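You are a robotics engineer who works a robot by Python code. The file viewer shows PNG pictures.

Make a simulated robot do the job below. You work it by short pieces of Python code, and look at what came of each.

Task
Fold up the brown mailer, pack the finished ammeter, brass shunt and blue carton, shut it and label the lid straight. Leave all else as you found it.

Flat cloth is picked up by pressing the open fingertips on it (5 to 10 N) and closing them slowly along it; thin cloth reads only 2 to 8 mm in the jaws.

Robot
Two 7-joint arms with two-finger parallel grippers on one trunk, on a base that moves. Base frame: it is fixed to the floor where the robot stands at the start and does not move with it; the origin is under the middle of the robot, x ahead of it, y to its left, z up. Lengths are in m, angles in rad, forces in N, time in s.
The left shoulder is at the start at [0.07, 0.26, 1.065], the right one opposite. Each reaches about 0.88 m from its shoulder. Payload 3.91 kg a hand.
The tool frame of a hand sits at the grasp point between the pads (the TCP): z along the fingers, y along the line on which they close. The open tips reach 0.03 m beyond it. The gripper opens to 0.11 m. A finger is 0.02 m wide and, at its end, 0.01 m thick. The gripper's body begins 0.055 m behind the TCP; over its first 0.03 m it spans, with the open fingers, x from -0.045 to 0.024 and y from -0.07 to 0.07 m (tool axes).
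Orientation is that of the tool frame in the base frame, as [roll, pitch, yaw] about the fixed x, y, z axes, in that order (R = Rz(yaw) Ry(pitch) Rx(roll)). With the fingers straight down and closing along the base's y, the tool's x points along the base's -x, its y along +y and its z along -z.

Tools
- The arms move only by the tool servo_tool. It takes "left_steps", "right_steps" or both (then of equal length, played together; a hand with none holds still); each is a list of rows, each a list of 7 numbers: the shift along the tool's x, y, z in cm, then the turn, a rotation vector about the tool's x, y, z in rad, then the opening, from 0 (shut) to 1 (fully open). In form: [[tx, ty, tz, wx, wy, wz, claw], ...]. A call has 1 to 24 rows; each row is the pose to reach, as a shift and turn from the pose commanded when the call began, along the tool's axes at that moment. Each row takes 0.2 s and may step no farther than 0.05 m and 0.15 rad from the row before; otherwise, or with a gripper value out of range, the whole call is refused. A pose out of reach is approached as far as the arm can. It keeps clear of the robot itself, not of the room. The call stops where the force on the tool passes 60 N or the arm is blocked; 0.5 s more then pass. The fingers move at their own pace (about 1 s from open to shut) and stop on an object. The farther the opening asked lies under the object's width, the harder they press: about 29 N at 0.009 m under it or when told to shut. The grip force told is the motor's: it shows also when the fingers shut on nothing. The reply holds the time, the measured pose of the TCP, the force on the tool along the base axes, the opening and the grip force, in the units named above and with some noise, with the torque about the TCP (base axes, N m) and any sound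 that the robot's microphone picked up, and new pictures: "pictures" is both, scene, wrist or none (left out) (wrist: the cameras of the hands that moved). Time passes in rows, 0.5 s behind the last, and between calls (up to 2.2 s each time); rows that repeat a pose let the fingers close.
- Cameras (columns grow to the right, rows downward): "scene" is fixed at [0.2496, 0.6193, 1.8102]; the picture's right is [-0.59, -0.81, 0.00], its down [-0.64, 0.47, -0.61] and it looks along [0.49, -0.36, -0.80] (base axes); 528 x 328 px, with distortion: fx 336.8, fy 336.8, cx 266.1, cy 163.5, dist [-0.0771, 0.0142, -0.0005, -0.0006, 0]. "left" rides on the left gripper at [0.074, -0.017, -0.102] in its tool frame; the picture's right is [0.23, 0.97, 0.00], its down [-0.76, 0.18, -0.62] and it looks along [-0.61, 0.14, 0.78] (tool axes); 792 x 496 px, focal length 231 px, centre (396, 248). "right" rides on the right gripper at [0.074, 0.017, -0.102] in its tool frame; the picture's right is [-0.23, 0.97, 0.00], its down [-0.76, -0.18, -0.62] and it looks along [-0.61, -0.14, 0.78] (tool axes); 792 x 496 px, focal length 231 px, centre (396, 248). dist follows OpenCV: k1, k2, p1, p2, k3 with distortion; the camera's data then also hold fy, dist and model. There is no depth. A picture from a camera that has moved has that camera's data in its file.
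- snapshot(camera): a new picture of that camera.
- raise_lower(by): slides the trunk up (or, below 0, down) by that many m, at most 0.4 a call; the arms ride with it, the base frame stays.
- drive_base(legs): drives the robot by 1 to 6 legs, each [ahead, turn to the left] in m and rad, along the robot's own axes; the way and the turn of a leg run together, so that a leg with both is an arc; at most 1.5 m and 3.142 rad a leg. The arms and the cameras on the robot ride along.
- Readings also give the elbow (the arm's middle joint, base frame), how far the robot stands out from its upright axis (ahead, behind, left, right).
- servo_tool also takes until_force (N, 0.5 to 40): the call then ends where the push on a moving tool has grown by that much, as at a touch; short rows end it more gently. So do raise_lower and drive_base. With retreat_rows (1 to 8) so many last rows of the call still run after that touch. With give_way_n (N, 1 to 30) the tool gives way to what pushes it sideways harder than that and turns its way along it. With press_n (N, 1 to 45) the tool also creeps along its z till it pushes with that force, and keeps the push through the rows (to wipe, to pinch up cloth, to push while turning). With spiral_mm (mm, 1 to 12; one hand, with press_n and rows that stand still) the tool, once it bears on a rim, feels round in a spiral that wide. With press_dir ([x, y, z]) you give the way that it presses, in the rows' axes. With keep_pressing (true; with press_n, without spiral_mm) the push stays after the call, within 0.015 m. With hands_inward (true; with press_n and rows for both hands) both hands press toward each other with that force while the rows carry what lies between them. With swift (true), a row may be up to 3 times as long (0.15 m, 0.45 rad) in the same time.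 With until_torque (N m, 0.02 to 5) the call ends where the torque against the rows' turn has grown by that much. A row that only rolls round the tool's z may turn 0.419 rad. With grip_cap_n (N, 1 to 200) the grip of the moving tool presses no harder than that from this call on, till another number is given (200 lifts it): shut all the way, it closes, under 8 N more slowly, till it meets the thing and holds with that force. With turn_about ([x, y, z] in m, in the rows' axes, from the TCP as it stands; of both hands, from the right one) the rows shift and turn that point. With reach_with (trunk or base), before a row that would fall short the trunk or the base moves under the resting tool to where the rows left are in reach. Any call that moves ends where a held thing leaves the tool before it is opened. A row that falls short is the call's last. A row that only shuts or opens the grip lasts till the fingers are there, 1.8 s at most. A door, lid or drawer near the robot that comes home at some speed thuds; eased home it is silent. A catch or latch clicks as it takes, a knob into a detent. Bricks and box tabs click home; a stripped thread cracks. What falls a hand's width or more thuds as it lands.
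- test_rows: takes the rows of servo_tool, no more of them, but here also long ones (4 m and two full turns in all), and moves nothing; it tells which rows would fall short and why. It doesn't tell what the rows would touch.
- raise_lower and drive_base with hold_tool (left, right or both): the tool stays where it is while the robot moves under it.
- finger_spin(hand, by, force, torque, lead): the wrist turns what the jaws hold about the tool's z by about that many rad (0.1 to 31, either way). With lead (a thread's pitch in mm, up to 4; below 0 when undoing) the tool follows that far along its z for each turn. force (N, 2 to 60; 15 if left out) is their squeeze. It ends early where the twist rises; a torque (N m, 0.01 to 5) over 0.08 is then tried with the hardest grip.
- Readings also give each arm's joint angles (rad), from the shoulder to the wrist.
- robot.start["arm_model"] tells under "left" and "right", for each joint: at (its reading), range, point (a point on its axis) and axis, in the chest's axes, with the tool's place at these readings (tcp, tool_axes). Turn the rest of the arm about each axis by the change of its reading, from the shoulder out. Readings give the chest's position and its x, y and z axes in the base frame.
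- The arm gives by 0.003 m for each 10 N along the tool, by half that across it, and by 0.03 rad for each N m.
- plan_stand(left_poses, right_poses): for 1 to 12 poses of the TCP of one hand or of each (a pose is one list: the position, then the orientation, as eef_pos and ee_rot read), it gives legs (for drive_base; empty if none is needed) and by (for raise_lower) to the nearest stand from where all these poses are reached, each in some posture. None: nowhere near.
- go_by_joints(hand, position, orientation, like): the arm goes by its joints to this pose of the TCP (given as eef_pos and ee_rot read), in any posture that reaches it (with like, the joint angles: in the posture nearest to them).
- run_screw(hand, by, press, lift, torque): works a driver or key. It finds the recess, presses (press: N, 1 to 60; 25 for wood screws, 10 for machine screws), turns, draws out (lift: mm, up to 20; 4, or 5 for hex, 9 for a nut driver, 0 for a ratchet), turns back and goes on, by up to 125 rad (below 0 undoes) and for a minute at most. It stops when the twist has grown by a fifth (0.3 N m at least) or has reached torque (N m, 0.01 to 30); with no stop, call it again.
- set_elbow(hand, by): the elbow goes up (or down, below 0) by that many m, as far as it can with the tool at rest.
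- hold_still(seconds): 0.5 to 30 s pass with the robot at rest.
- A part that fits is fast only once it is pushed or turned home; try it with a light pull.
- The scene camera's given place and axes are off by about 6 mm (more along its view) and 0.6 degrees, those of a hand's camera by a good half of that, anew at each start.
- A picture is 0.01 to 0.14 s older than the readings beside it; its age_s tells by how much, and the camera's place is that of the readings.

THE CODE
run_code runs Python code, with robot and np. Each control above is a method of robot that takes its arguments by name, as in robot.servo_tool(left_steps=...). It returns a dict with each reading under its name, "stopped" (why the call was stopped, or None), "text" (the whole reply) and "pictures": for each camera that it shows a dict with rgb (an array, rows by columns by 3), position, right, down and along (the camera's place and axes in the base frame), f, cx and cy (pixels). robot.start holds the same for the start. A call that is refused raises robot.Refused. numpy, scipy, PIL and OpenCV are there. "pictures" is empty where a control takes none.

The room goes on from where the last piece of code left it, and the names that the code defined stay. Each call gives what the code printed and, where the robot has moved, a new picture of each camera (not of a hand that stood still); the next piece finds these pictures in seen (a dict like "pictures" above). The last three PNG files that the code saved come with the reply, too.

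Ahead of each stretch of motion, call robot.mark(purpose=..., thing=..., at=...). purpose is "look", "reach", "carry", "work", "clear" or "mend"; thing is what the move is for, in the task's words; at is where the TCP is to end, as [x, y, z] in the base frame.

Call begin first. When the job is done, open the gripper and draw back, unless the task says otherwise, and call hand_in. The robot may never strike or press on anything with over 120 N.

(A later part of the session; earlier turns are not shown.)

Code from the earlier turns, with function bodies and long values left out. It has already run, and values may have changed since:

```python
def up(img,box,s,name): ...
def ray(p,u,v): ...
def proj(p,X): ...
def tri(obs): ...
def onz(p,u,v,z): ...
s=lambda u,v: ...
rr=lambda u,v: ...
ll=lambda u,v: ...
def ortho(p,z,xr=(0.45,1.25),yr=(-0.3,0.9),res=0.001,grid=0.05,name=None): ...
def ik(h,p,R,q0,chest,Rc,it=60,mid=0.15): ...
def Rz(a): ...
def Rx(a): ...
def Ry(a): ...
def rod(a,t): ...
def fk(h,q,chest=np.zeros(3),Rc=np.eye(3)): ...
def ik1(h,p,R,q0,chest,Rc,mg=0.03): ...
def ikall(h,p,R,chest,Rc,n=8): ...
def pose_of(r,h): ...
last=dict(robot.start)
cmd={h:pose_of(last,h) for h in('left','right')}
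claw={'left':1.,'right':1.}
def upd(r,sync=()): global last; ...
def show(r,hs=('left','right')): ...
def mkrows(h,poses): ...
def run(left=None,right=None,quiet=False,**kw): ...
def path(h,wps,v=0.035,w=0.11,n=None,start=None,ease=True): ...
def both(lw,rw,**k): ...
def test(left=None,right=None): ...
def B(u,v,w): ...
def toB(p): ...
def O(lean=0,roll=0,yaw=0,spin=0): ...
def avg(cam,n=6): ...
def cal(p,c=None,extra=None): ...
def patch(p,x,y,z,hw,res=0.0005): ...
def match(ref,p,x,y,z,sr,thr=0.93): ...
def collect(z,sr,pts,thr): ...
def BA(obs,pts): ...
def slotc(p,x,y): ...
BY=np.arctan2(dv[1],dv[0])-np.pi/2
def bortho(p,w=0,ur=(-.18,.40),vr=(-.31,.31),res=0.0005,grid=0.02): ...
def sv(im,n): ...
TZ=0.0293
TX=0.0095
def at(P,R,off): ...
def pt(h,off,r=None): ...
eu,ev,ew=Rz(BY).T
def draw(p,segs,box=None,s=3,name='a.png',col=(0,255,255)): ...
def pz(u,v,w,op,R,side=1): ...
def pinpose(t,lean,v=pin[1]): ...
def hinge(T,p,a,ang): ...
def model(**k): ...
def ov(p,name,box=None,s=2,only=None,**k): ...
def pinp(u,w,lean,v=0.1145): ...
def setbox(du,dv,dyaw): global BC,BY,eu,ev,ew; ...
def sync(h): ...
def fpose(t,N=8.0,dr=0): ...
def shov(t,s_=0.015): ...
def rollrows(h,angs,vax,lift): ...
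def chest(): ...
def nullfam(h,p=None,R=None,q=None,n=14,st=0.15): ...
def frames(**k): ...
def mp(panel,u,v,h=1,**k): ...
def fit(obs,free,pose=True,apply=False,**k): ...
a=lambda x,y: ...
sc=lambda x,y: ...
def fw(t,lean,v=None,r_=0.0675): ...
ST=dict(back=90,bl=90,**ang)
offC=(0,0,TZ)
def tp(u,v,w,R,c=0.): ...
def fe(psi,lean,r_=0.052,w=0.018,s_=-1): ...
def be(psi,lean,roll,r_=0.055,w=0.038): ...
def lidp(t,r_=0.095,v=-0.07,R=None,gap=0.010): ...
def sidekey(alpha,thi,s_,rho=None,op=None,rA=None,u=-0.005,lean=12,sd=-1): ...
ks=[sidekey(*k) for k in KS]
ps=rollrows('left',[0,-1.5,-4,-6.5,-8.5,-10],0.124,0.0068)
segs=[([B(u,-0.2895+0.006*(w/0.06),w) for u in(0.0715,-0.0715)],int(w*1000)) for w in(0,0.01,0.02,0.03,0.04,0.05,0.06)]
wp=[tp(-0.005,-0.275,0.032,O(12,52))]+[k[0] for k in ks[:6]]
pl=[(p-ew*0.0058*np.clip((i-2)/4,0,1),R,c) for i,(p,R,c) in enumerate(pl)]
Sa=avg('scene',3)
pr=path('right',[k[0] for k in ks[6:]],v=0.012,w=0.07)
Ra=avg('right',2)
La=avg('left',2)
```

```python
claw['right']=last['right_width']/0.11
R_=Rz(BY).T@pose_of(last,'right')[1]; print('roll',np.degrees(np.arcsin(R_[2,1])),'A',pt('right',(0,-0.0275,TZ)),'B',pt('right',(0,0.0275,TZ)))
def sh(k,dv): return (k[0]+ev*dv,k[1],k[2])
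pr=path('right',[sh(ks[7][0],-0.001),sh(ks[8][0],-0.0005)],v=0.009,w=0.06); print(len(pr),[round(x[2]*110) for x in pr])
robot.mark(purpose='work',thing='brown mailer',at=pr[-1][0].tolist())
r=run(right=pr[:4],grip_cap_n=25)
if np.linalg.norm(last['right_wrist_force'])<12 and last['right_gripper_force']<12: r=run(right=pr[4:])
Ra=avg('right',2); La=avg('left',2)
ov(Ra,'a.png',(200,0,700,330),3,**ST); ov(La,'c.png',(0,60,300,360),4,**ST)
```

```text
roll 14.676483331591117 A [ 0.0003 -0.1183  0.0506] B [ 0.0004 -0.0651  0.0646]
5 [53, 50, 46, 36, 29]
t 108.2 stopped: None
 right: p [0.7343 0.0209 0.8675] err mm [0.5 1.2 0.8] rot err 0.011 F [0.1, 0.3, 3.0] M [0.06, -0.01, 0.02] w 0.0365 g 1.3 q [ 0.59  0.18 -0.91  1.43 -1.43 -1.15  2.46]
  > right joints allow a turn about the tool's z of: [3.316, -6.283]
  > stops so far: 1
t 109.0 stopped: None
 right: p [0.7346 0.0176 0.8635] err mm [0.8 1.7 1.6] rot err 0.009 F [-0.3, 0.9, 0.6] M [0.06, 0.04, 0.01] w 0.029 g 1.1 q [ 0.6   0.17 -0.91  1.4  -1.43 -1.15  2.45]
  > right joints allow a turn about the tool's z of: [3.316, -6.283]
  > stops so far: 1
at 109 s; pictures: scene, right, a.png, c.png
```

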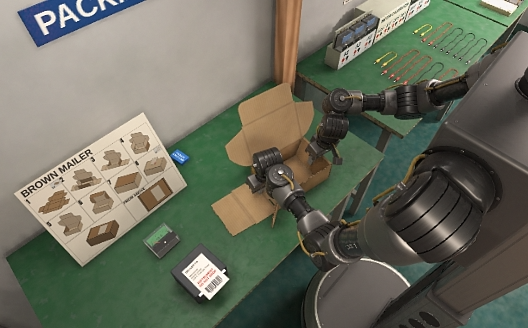

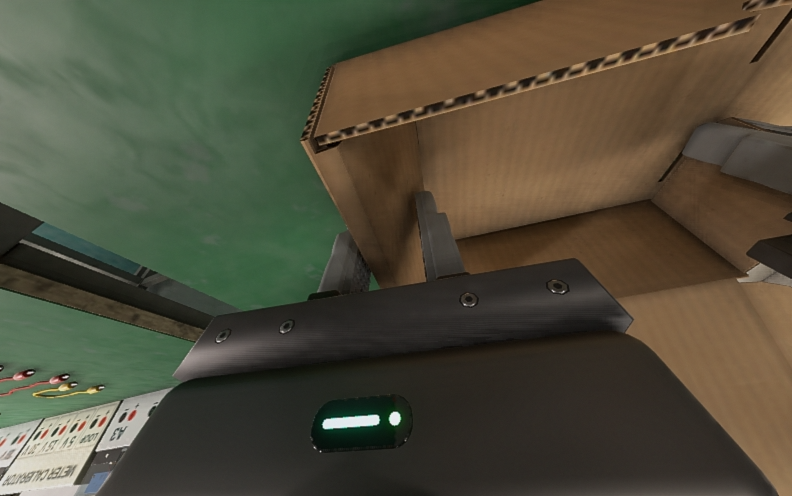

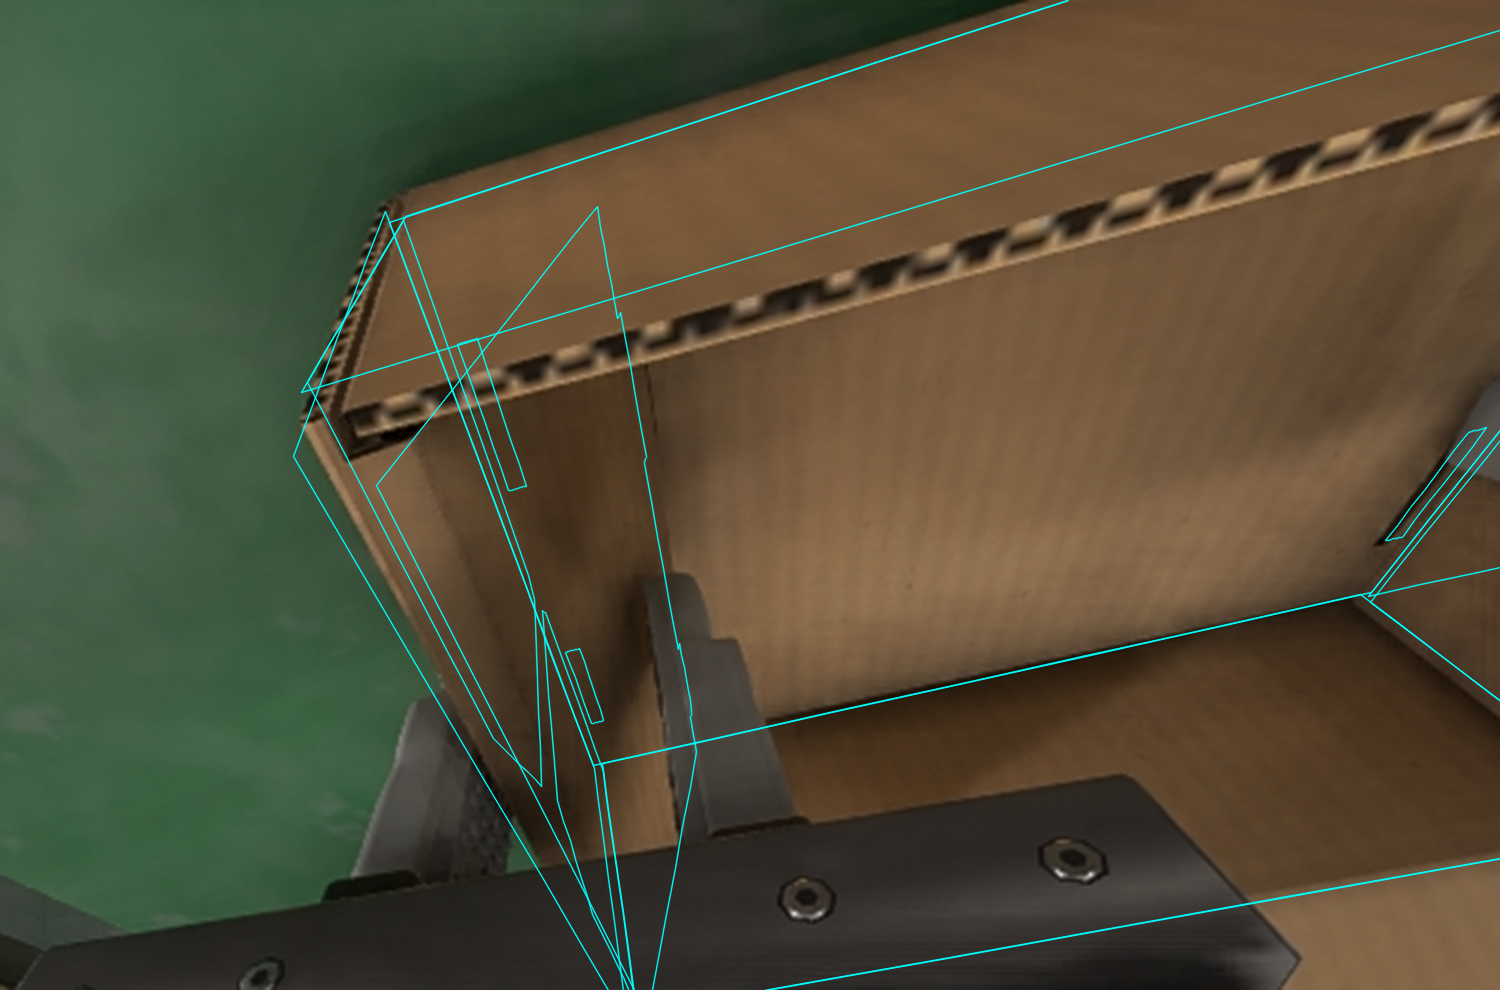

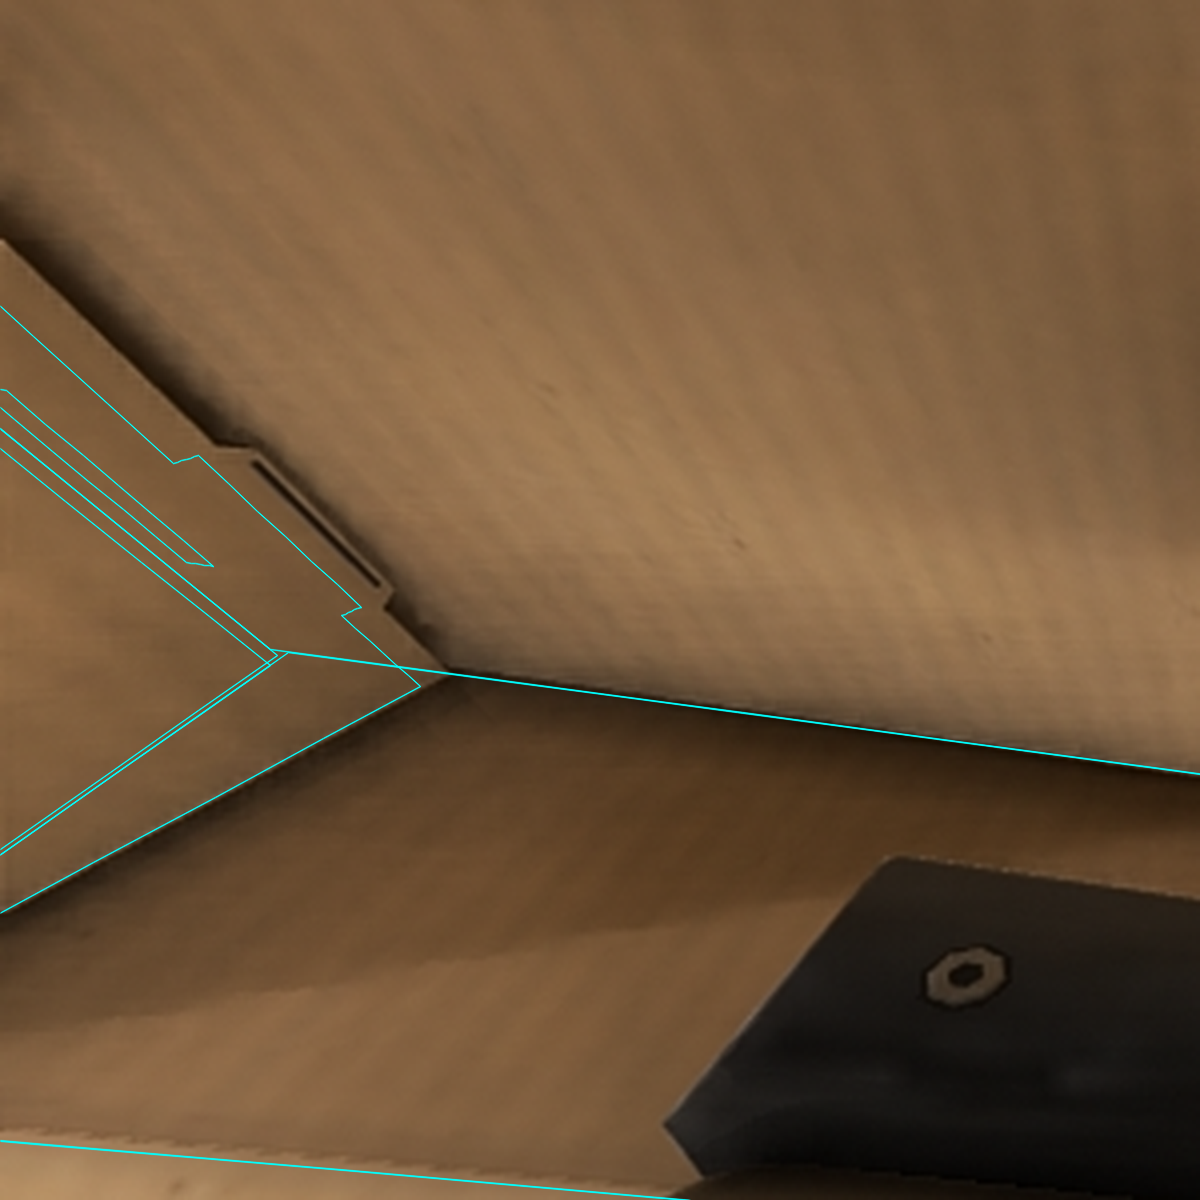

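```python
sync('right')
Apos=pt('right',(0,-last['right_width']/2,TZ)); print(Apos)
pr=[]
for op,rl in[(0.025,1.3),(0.021,0.8),(0.017,0.3),(0.013,0),(0.010,0),(0.008,0)]:
    R=O(12,rl); pr.append((at(B(Apos[0],Apos[1]-0.0005,Apos[2]-0.002),R,(0,-max(op,0.009)/2,TZ)),R,op/0.11))
pr+=[(pr[-1][0],pr[-1][1],0.0)]*2
robot.mark(purpose='work',thing='brown mailer',at=pr[-1][0].tolist())
r=run(right=pr,grip_cap_n=25)
Ra=avg('right',2); La=avg('left',2)
ST.update(sr=90,ir=90)
up(Ra['rgb'],(200,0,700,330),3,'a.png'); up(La['rgb'],(0,60,300,360),4,'c.png')
```

```text
[-0.0043 -0.1183  0.0319]
t 110.9 stopped: None
 right: p [0.7333 0.0094 0.8631] err mm [-1.2  1.   2.2] rot err 0.021 F [1.8, 7.5, 5.1] M [0.66, 0.09, -0.22] w 0.0221 g 21.5 q [ 0.63  0.19 -0.98  1.4  -1.44 -1.13  2.51]
  > right joints allow a turn about the tool's z of: [0.524, -6.283]
  > stops so far: 1
at 111 s; pictures: scene, right, a.png, c.png
```

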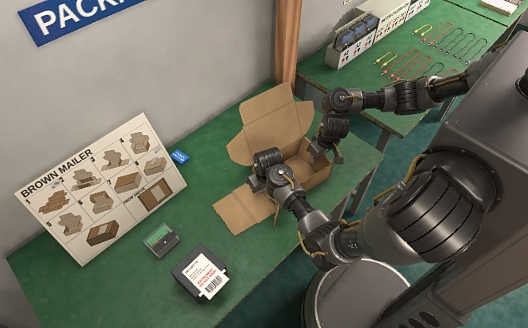

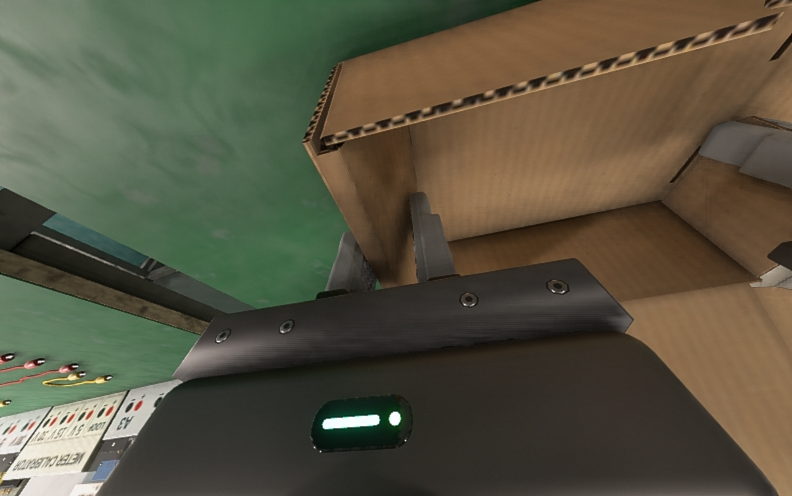

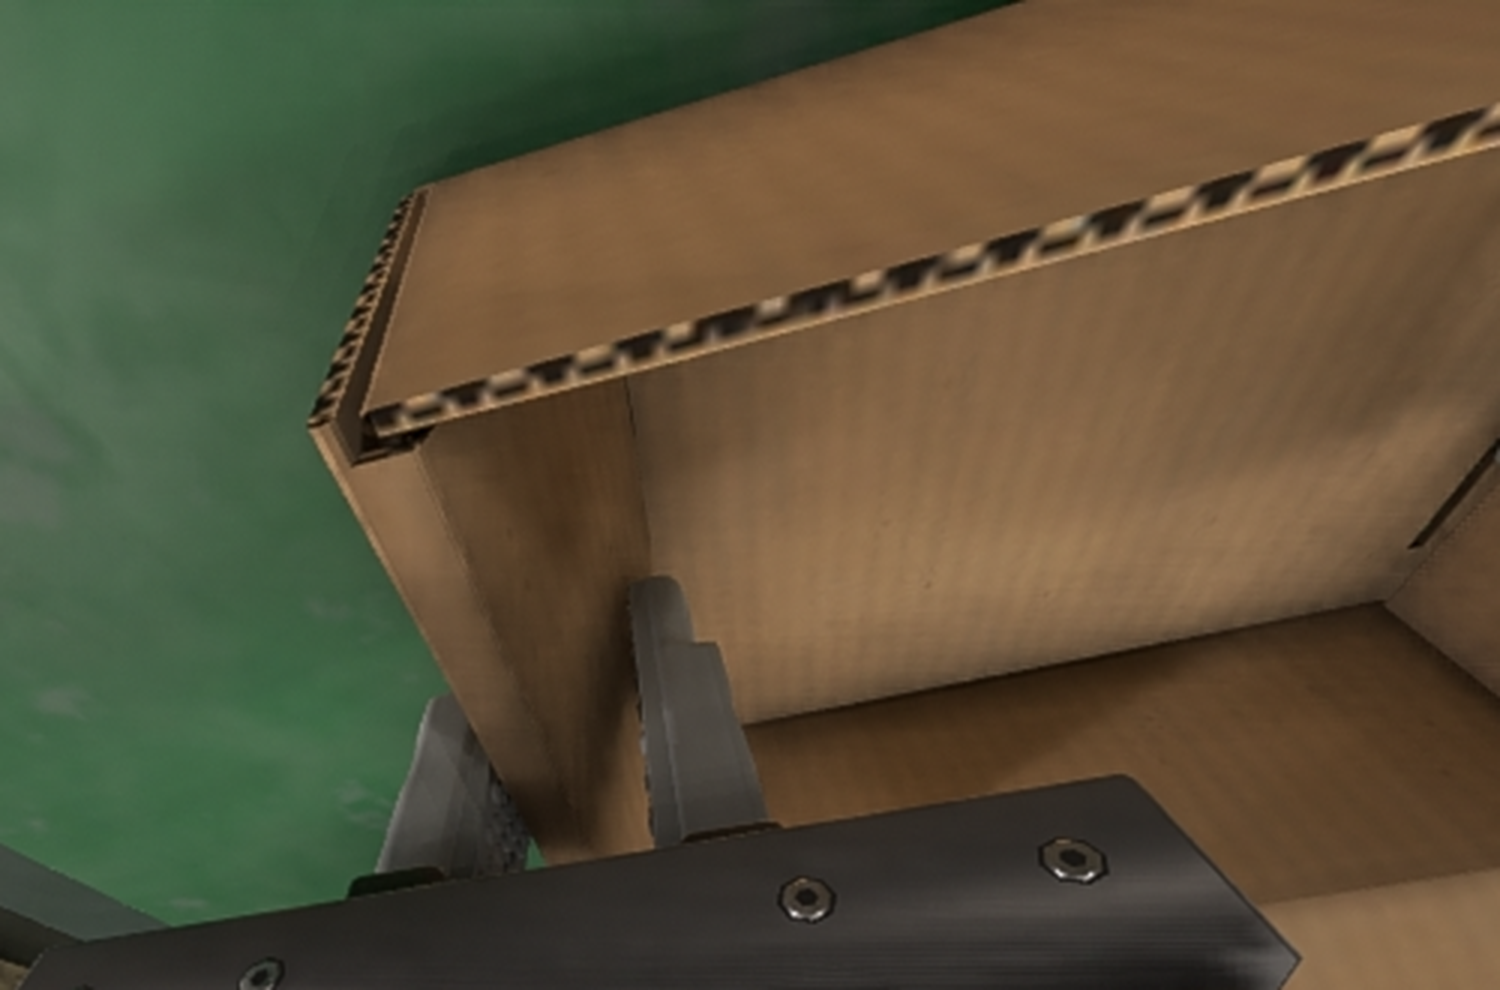

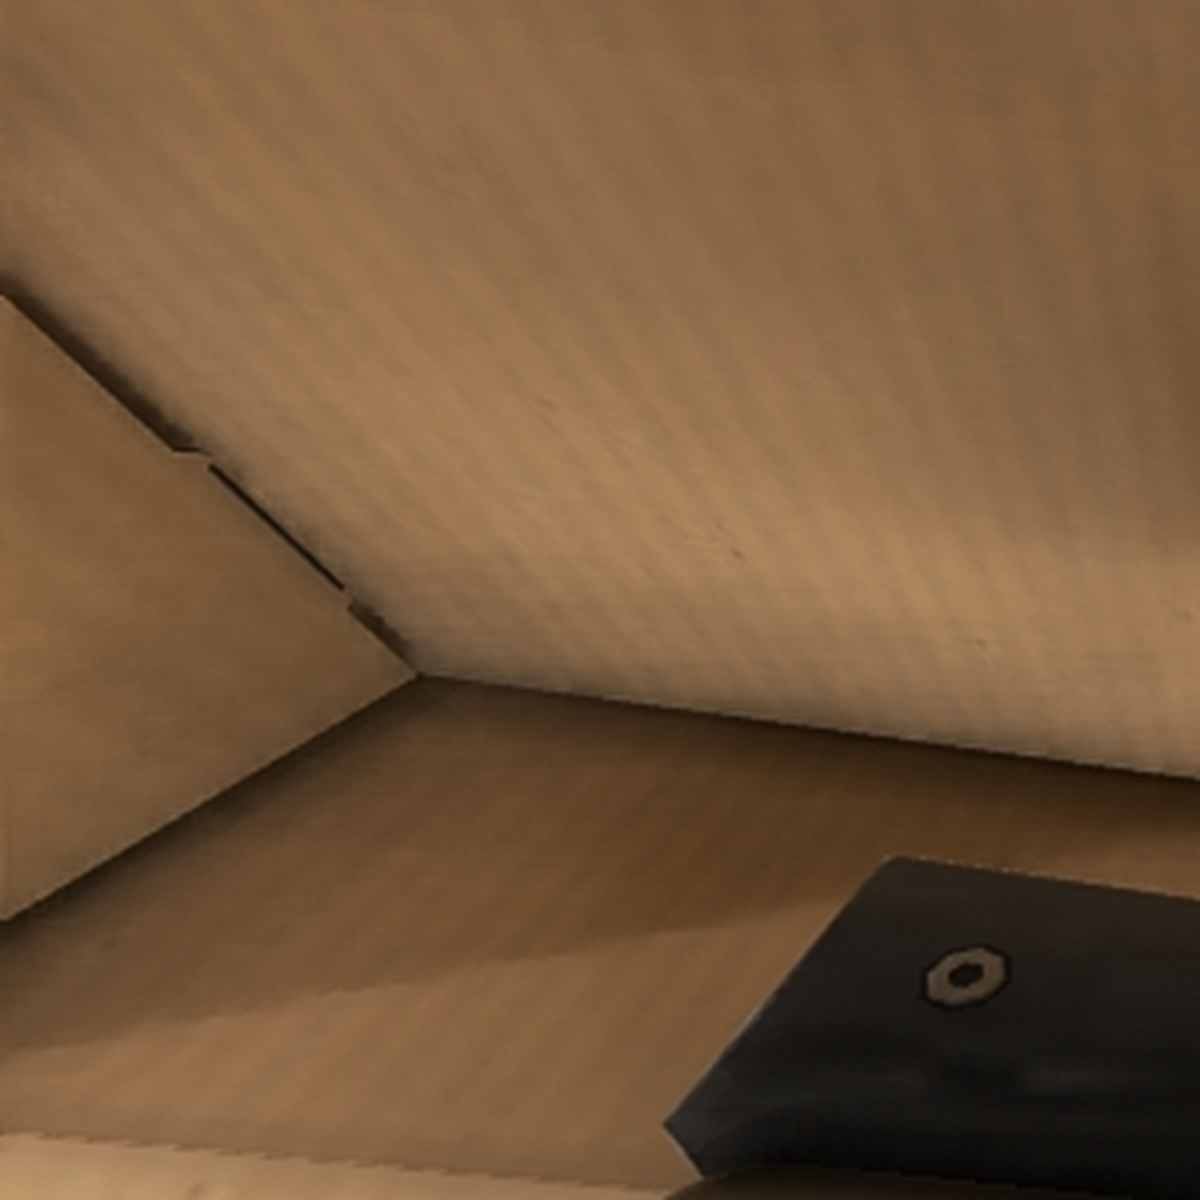

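```python
show(last); print(pt('left',(TX,0,TZ)),'A',pt('right',(0,-0.011,TZ)),'B',pt('right',(0,0.011,TZ)))
ST.update(front=90,sr=83,ir=83)
ov(Ra,'a.png',(200,0,792,330),2.5,**ST); ov(La,'b.png',(0,0,792,360),2,**ST)
```

```text
t 110.9 stopped: None
 left: p [0.7588 0.2376 0.833 ] err mm [ 0.4 -2.3  7.3] rot err 0.011 F [-1.3, -4.5, 4.0] M [0.09, 0.16, -0.27] w 0.0026 g 28.7 q [ 0.27 -0.05 -0.27  1.34 -0.12 -1.43  0.17]
 right: p [0.7333 0.0094 0.8631] err mm [-1.2  1.   2.2] rot err 0.021 F [1.8, 7.5, 5.1] M [0.66, 0.09, -0.22] w 0.0221 g 21.5 q [ 0.63  0.19 -0.98  1.4  -1.44 -1.13  2.51]
  > right joints allow a turn about the tool's z of: [0.524, -6.283]
  > stops so far: 1
[0.0101 0.1151 0.0002] A [-0.0054 -0.1236  0.0319] B [-0.0054 -0.1017  0.0324]
at 111 s; pictures: a.png, b.png
```

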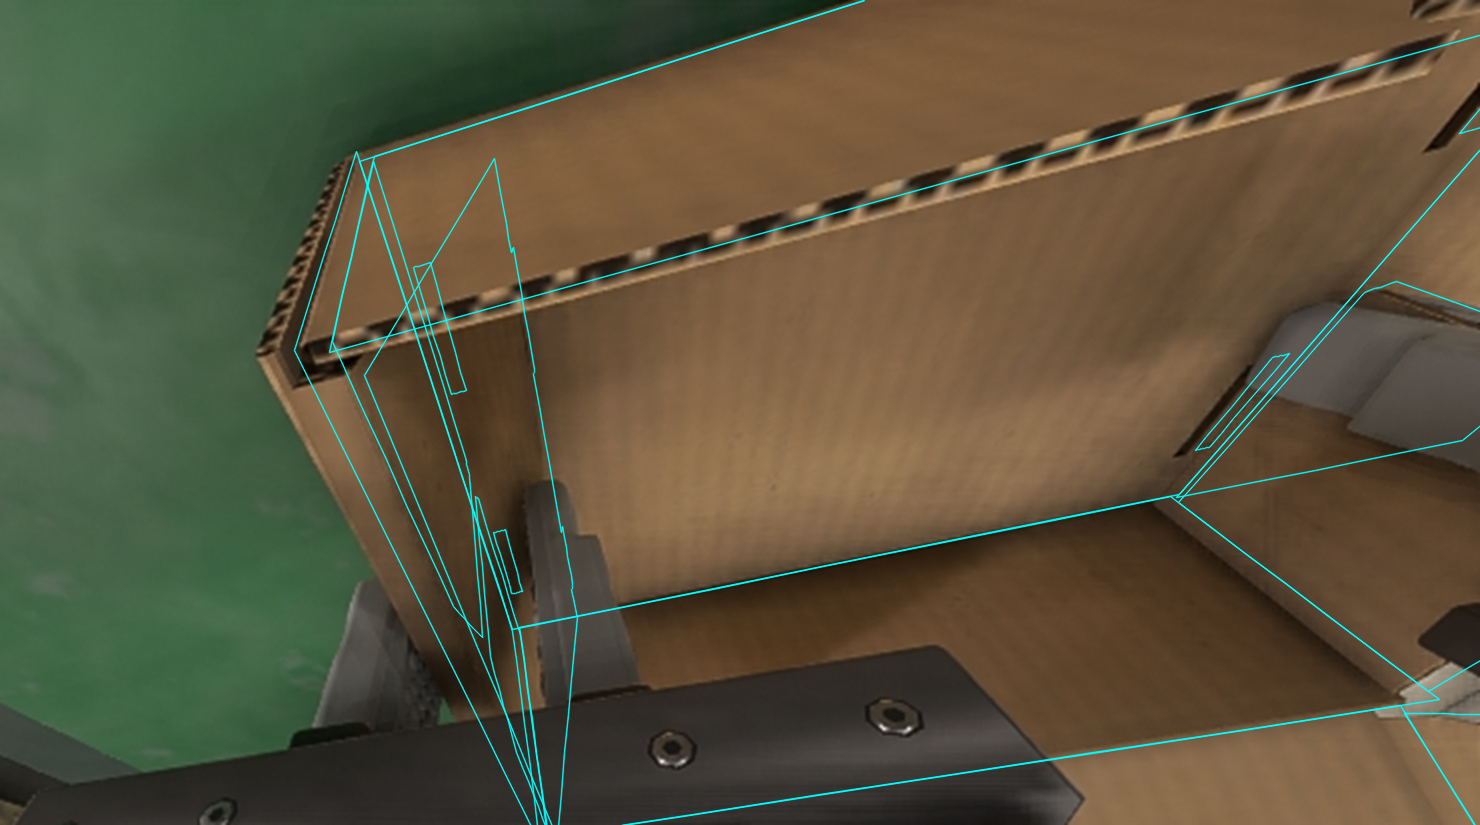

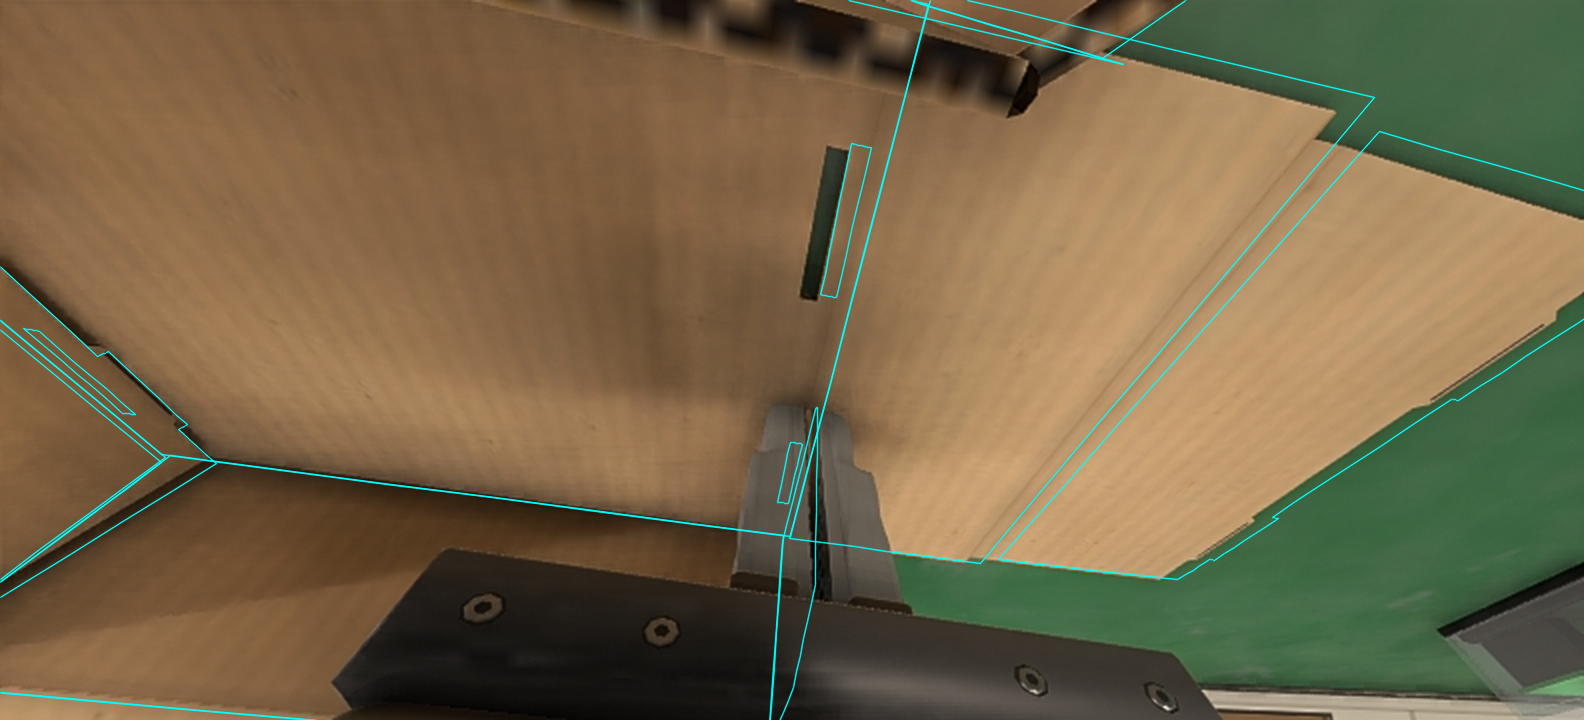

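```python
sync('left'); p0,R0_=cmd['left']
robot.mark(purpose='work',thing='brown mailer',at=p0.tolist())
r=run(left=[(p0-ew*0.002,R0_,0.0),(p0-ew*0.005,R0_,0.0),(p0-ew*0.006,R0_,0.0)],press_n=32,press_dir=(R0_.T@[0,0,-1]).tolist(),keep_pressing=True)
R=O(12,1)
def bp(v,w,op): return (at(B(-0.005,v,w),R,(0,op/2,TZ)),R,op/0.11)
pr=[bp(-0.1005,0.0315,0.027),bp(-0.100,0.0325,0.034),bp(-0.103,0.034,0.034),bp(-0.107,0.0355,0.034),bp(-0.111,0.0365,0.034),bp(-0.115,0.037,0.034),bp(-0.118,0.037,0.034)]
robot.mark(purpose='work',thing='brown mailer',at=pr[-1][0].tolist())
r=run(right=pr); show(last,('left',)); print('B',pt('right',(0,0.017,TZ)))
Ra=avg('right',2); La=avg('left',2)
up(Ra['rgb'],(200,0,700,330),3,'a.png'); up(La['rgb'],(0,60,300,360),4,'c.png')
```

```text
t 112.2 stopped: None
 left: p [0.7587 0.2375 0.8327] err mm [-1.9 -0.2 10.9] rot err 0.000 F [-5.9, -2.0, 36.6] M [0.09, 0.41, -0.28] w 0.0026 g 29.3 q [ 0.27 -0.05 -0.27  1.33 -0.12 -1.42  0.17]
  > left joints allow a turn about the tool's z of: [5.585, -1.047]
  > stops so far: 1
t 114.0 stopped: None
 right: p [ 0.7307 -0.0094  0.8683] err mm [-3.1  3.4  0.7] rot err 0.012 F [2.0, 14.4, -4.2] M [0.28, -0.04, -0.04] w 0.0363 g 7.2 q [ 0.7   0.27 -1.12  1.48 -1.43 -1.02  2.62]
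  > right joints allow a turn about the tool's z of: [0.349, -6.283]
  > stops so far: 1
t 114.0 stopped: None
 left: p [0.7579 0.238  0.8351] err mm [-2.7  0.3 13.3] rot err 0.013 F [-5.5, -6.2, 32.8] M [-0.32, 0.38, -0.13] w 0.0026 g 28.9 q [ 0.27 -0.06 -0.25  1.33 -0.12 -1.42  0.16]
  > right joints allow a turn about the tool's z of: [0.349, -6.283]
  > stops so far: 1
B [-0.0079 -0.1143  0.0379]
at 114 s; pictures: scene, right, a.png, c.png
```

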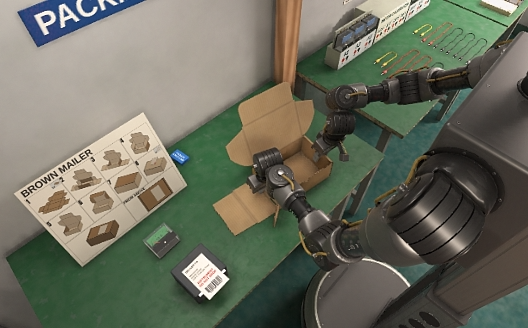

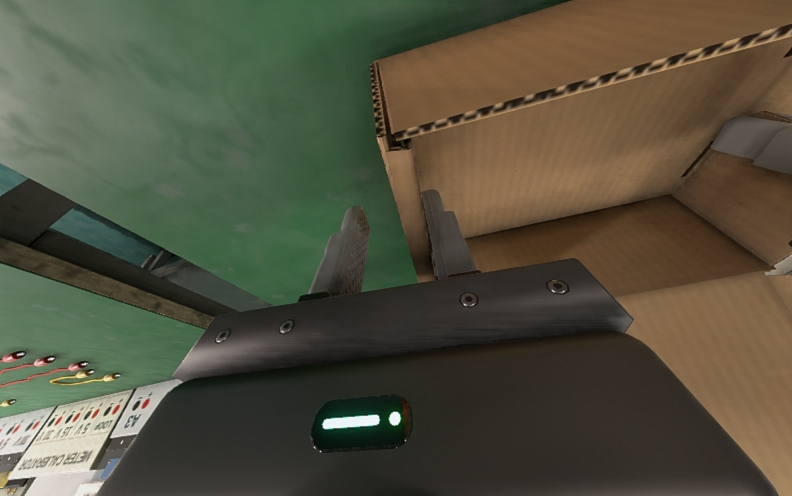

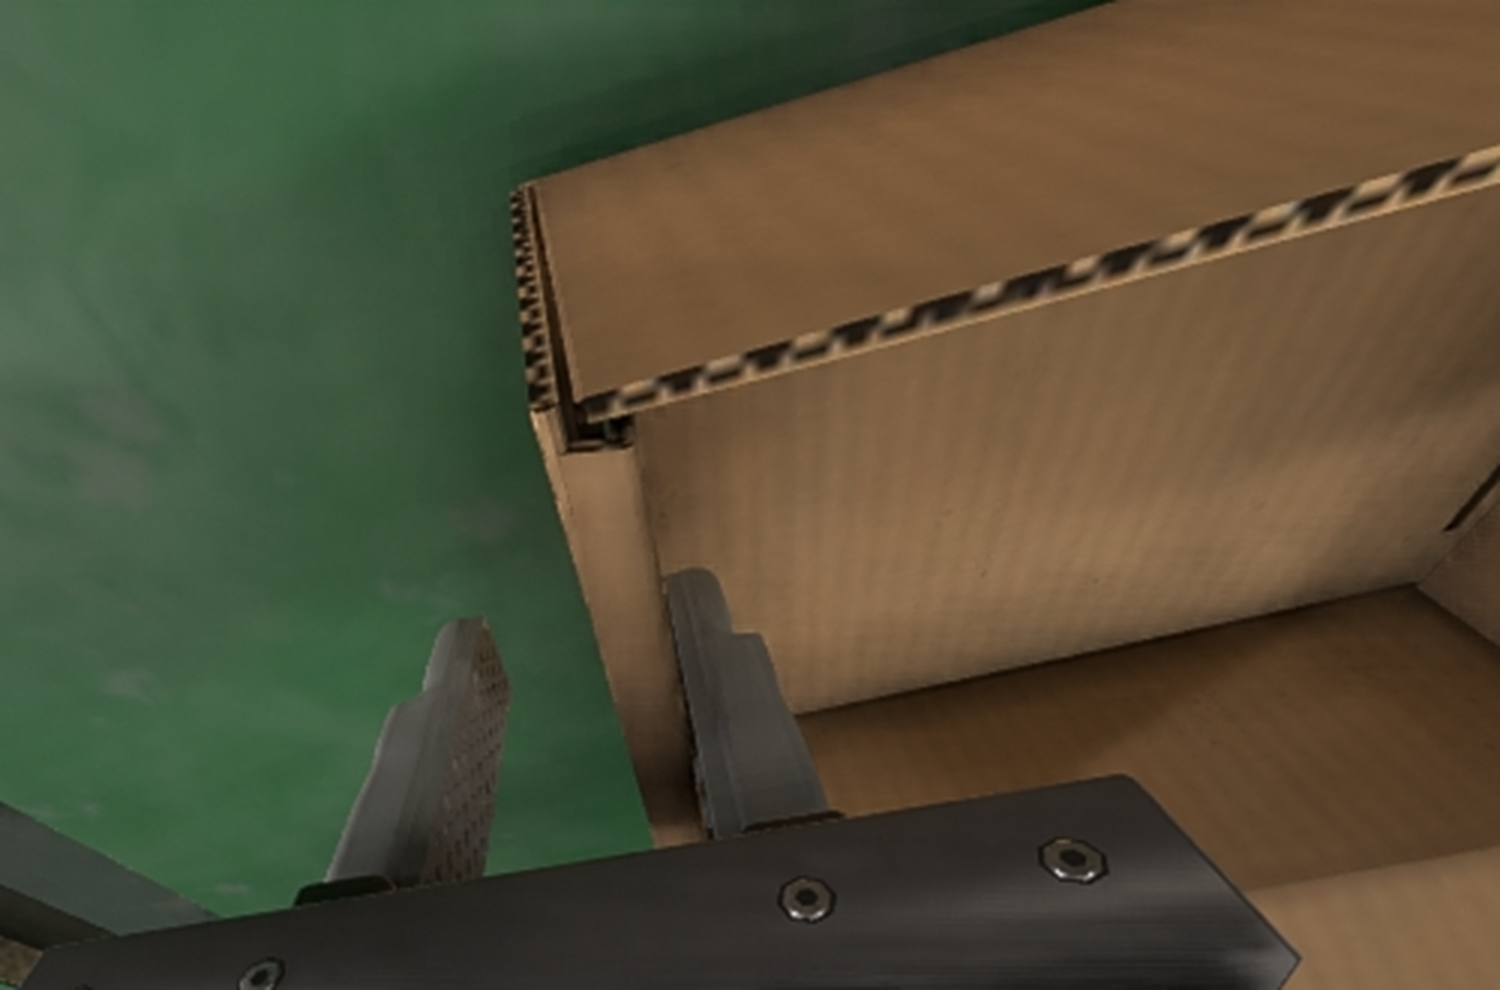

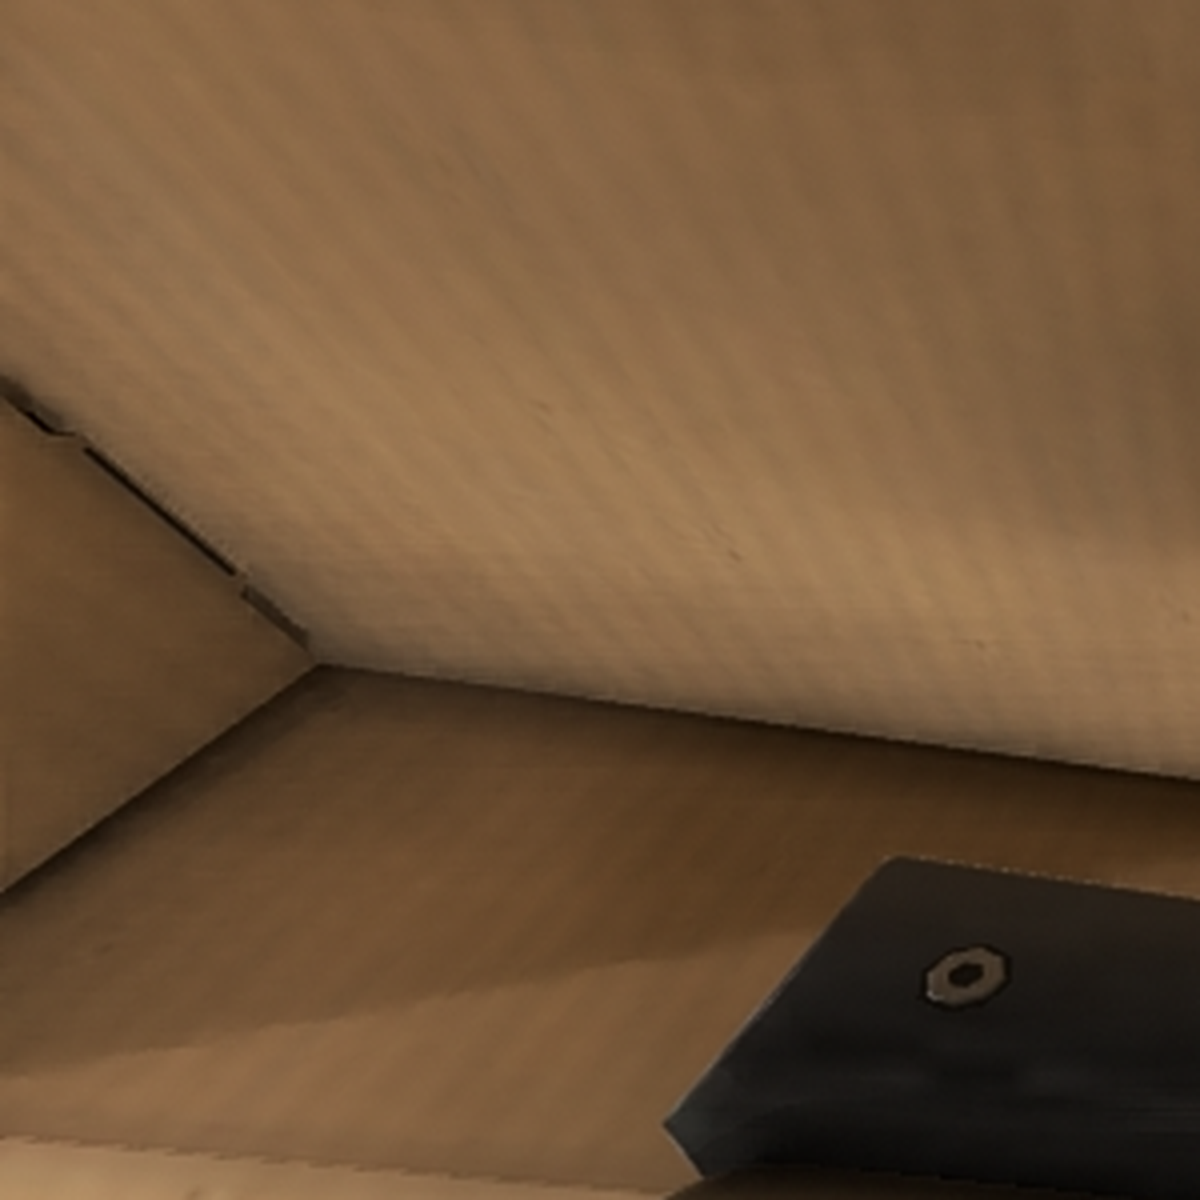

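```python
R=O(12,0)
pr=[bp(-0.1175,0.037,0.029),bp(-0.117,0.037,0.024),bp(-0.117,0.037,0.019),bp(-0.1165,0.037,0.014),bp(-0.116,0.037,0.010)]
e=(at(B(-0.006,-0.1195,0.0365),R,offC),R,0.0); pr+=[e,e,e]
robot.mark(purpose='work',thing='brown mailer',at=pr[-1][0].tolist())
r=run(right=pr,grip_cap_n=28); show(last,('left',)); print('C',pt('right',offC))
Ra=avg('right',2); La=avg('left',2)
up(Ra['rgb'],(200,0,700,330),3,'a.png'); up(La['rgb'],(0,130,150,280),8,'c.png')
```

```text
t 115.7 stopped: None
 right: p [0.7298 0.0014 0.8671] err mm [-3.  -1.8 -0.3] rot err 0.013 F [1.8, 3.7, 0.1] M [-0.23, -0.11, -0.14] w 0.0087 g 29.1 q [ 0.79  0.23 -1.28  1.44 -1.42 -0.96  2.74]
  > right joints allow a turn about the tool's z of: [0.349, -6.283]
  > stops so far: 1
t 115.7 stopped: None
 left: p [0.7589 0.2333 0.8329] err mm [-1.7 -4.4 11.1] rot err 0.009 F [-5.2, -8.7, 30.0] M [-0.31, 0.39, -0.21] w 0.0022 g 29.0 q [ 0.27 -0.06 -0.26  1.33 -0.12 -1.42  0.16]
  > right joints allow a turn about the tool's z of: [0.349, -6.283]
  > stops so far: 1
C [-0.0088 -0.1215  0.0362]
at 116 s; pictures: scene, right, a.png, c.png
```

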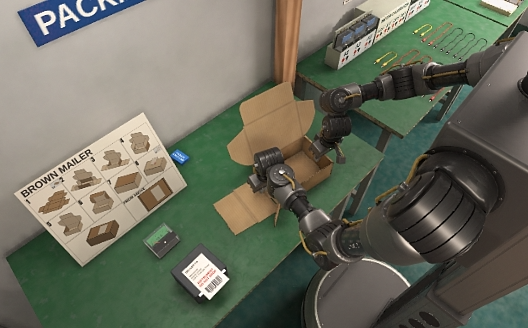

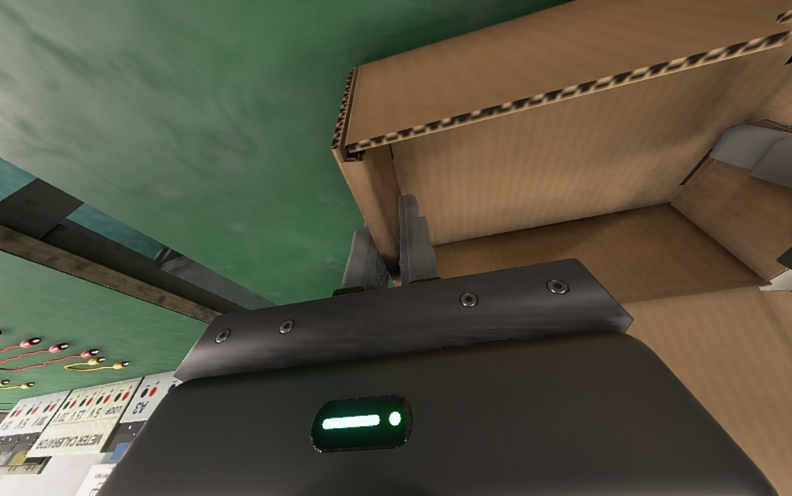

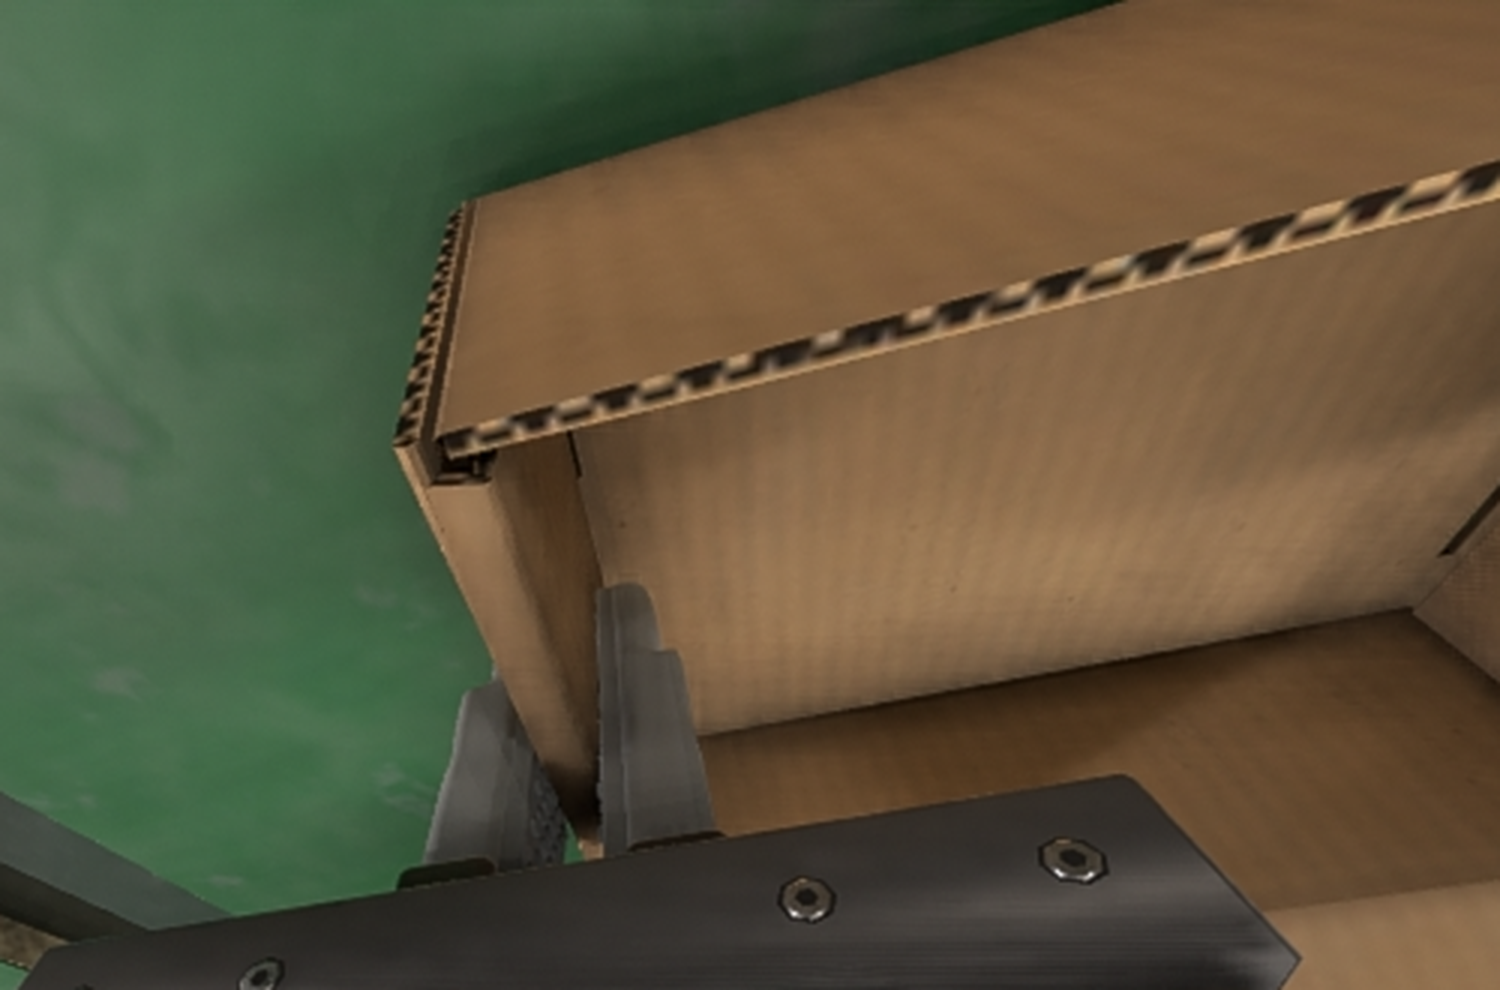

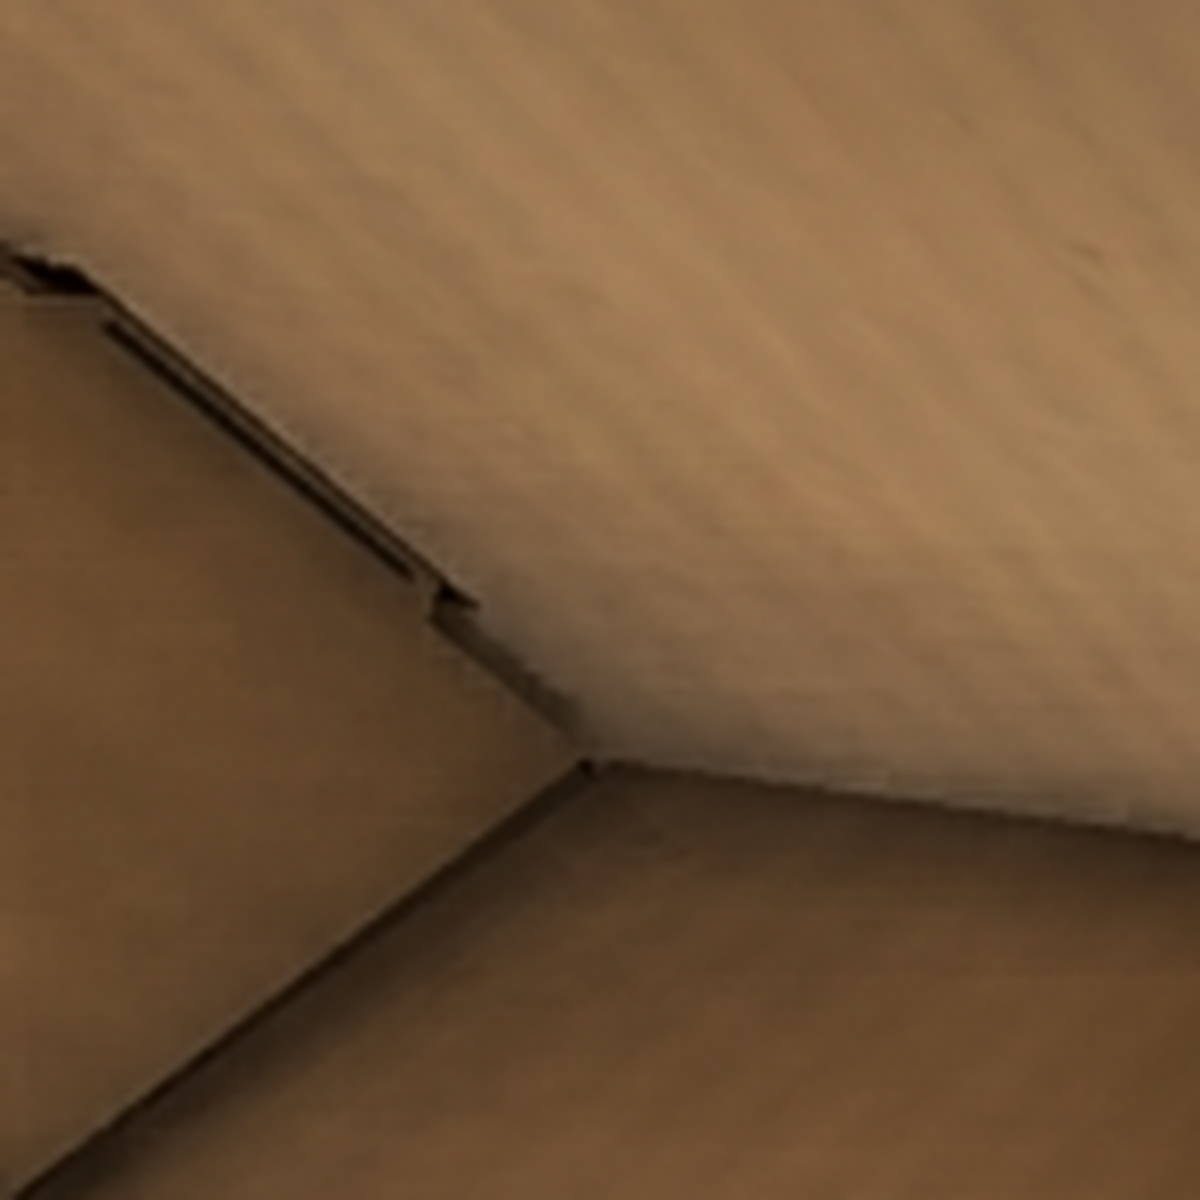

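```python
pr=[(at(B(-0.007,-0.1195,w),R,offC),R,0.0) for w in(0.035,0.032,0.029,0.026,0.023,0.021)]
robot.mark(purpose='work',thing='brown mailer',at=pr[-1][0].tolist())
r=run(right=pr,grip_cap_n=13); show(last,('left',)); print('C',pt('right',offC))
Ra=avg('right',2); La=avg('left',2)
up(Ra['rgb'],(200,0,700,330),3,'a.png'); up(La['rgb'],(0,130,150,280),8,'c.png')
```

```text
t 117.3 stopped: None
 right: p [0.7291 0.0022 0.8592] err mm [-2.7 -1.   7.3] rot err 0.010 F [0.8, -1.6, 15.7] M [-0.04, 0.0, -0.2] w 0.0096 g 13.8 q [ 0.78  0.23 -1.28  1.42 -1.35 -0.96  2.68]
  > right joints allow a turn about the tool's z of: [3.316, -6.283]
  > heard: click, click
  > stops so far: 1
t 117.3 stopped: None
 left: p [0.7589 0.233  0.8329] err mm [-1.7 -4.7 11.1] rot err 0.002 F [-2.7, -7.8, 30.5] M [0.0, 0.46, -0.26] w 0.0022 g 28.9 q [ 0.28 -0.06 -0.27  1.32 -0.12 -1.41  0.17]
  > right joints allow a turn about the tool's z of: [3.316, -6.283]
  > heard: click, click
  > stops so far: 1
C [-0.0095 -0.1205  0.0283]
at 117 s; pictures: scene, right, a.png, c.png
```

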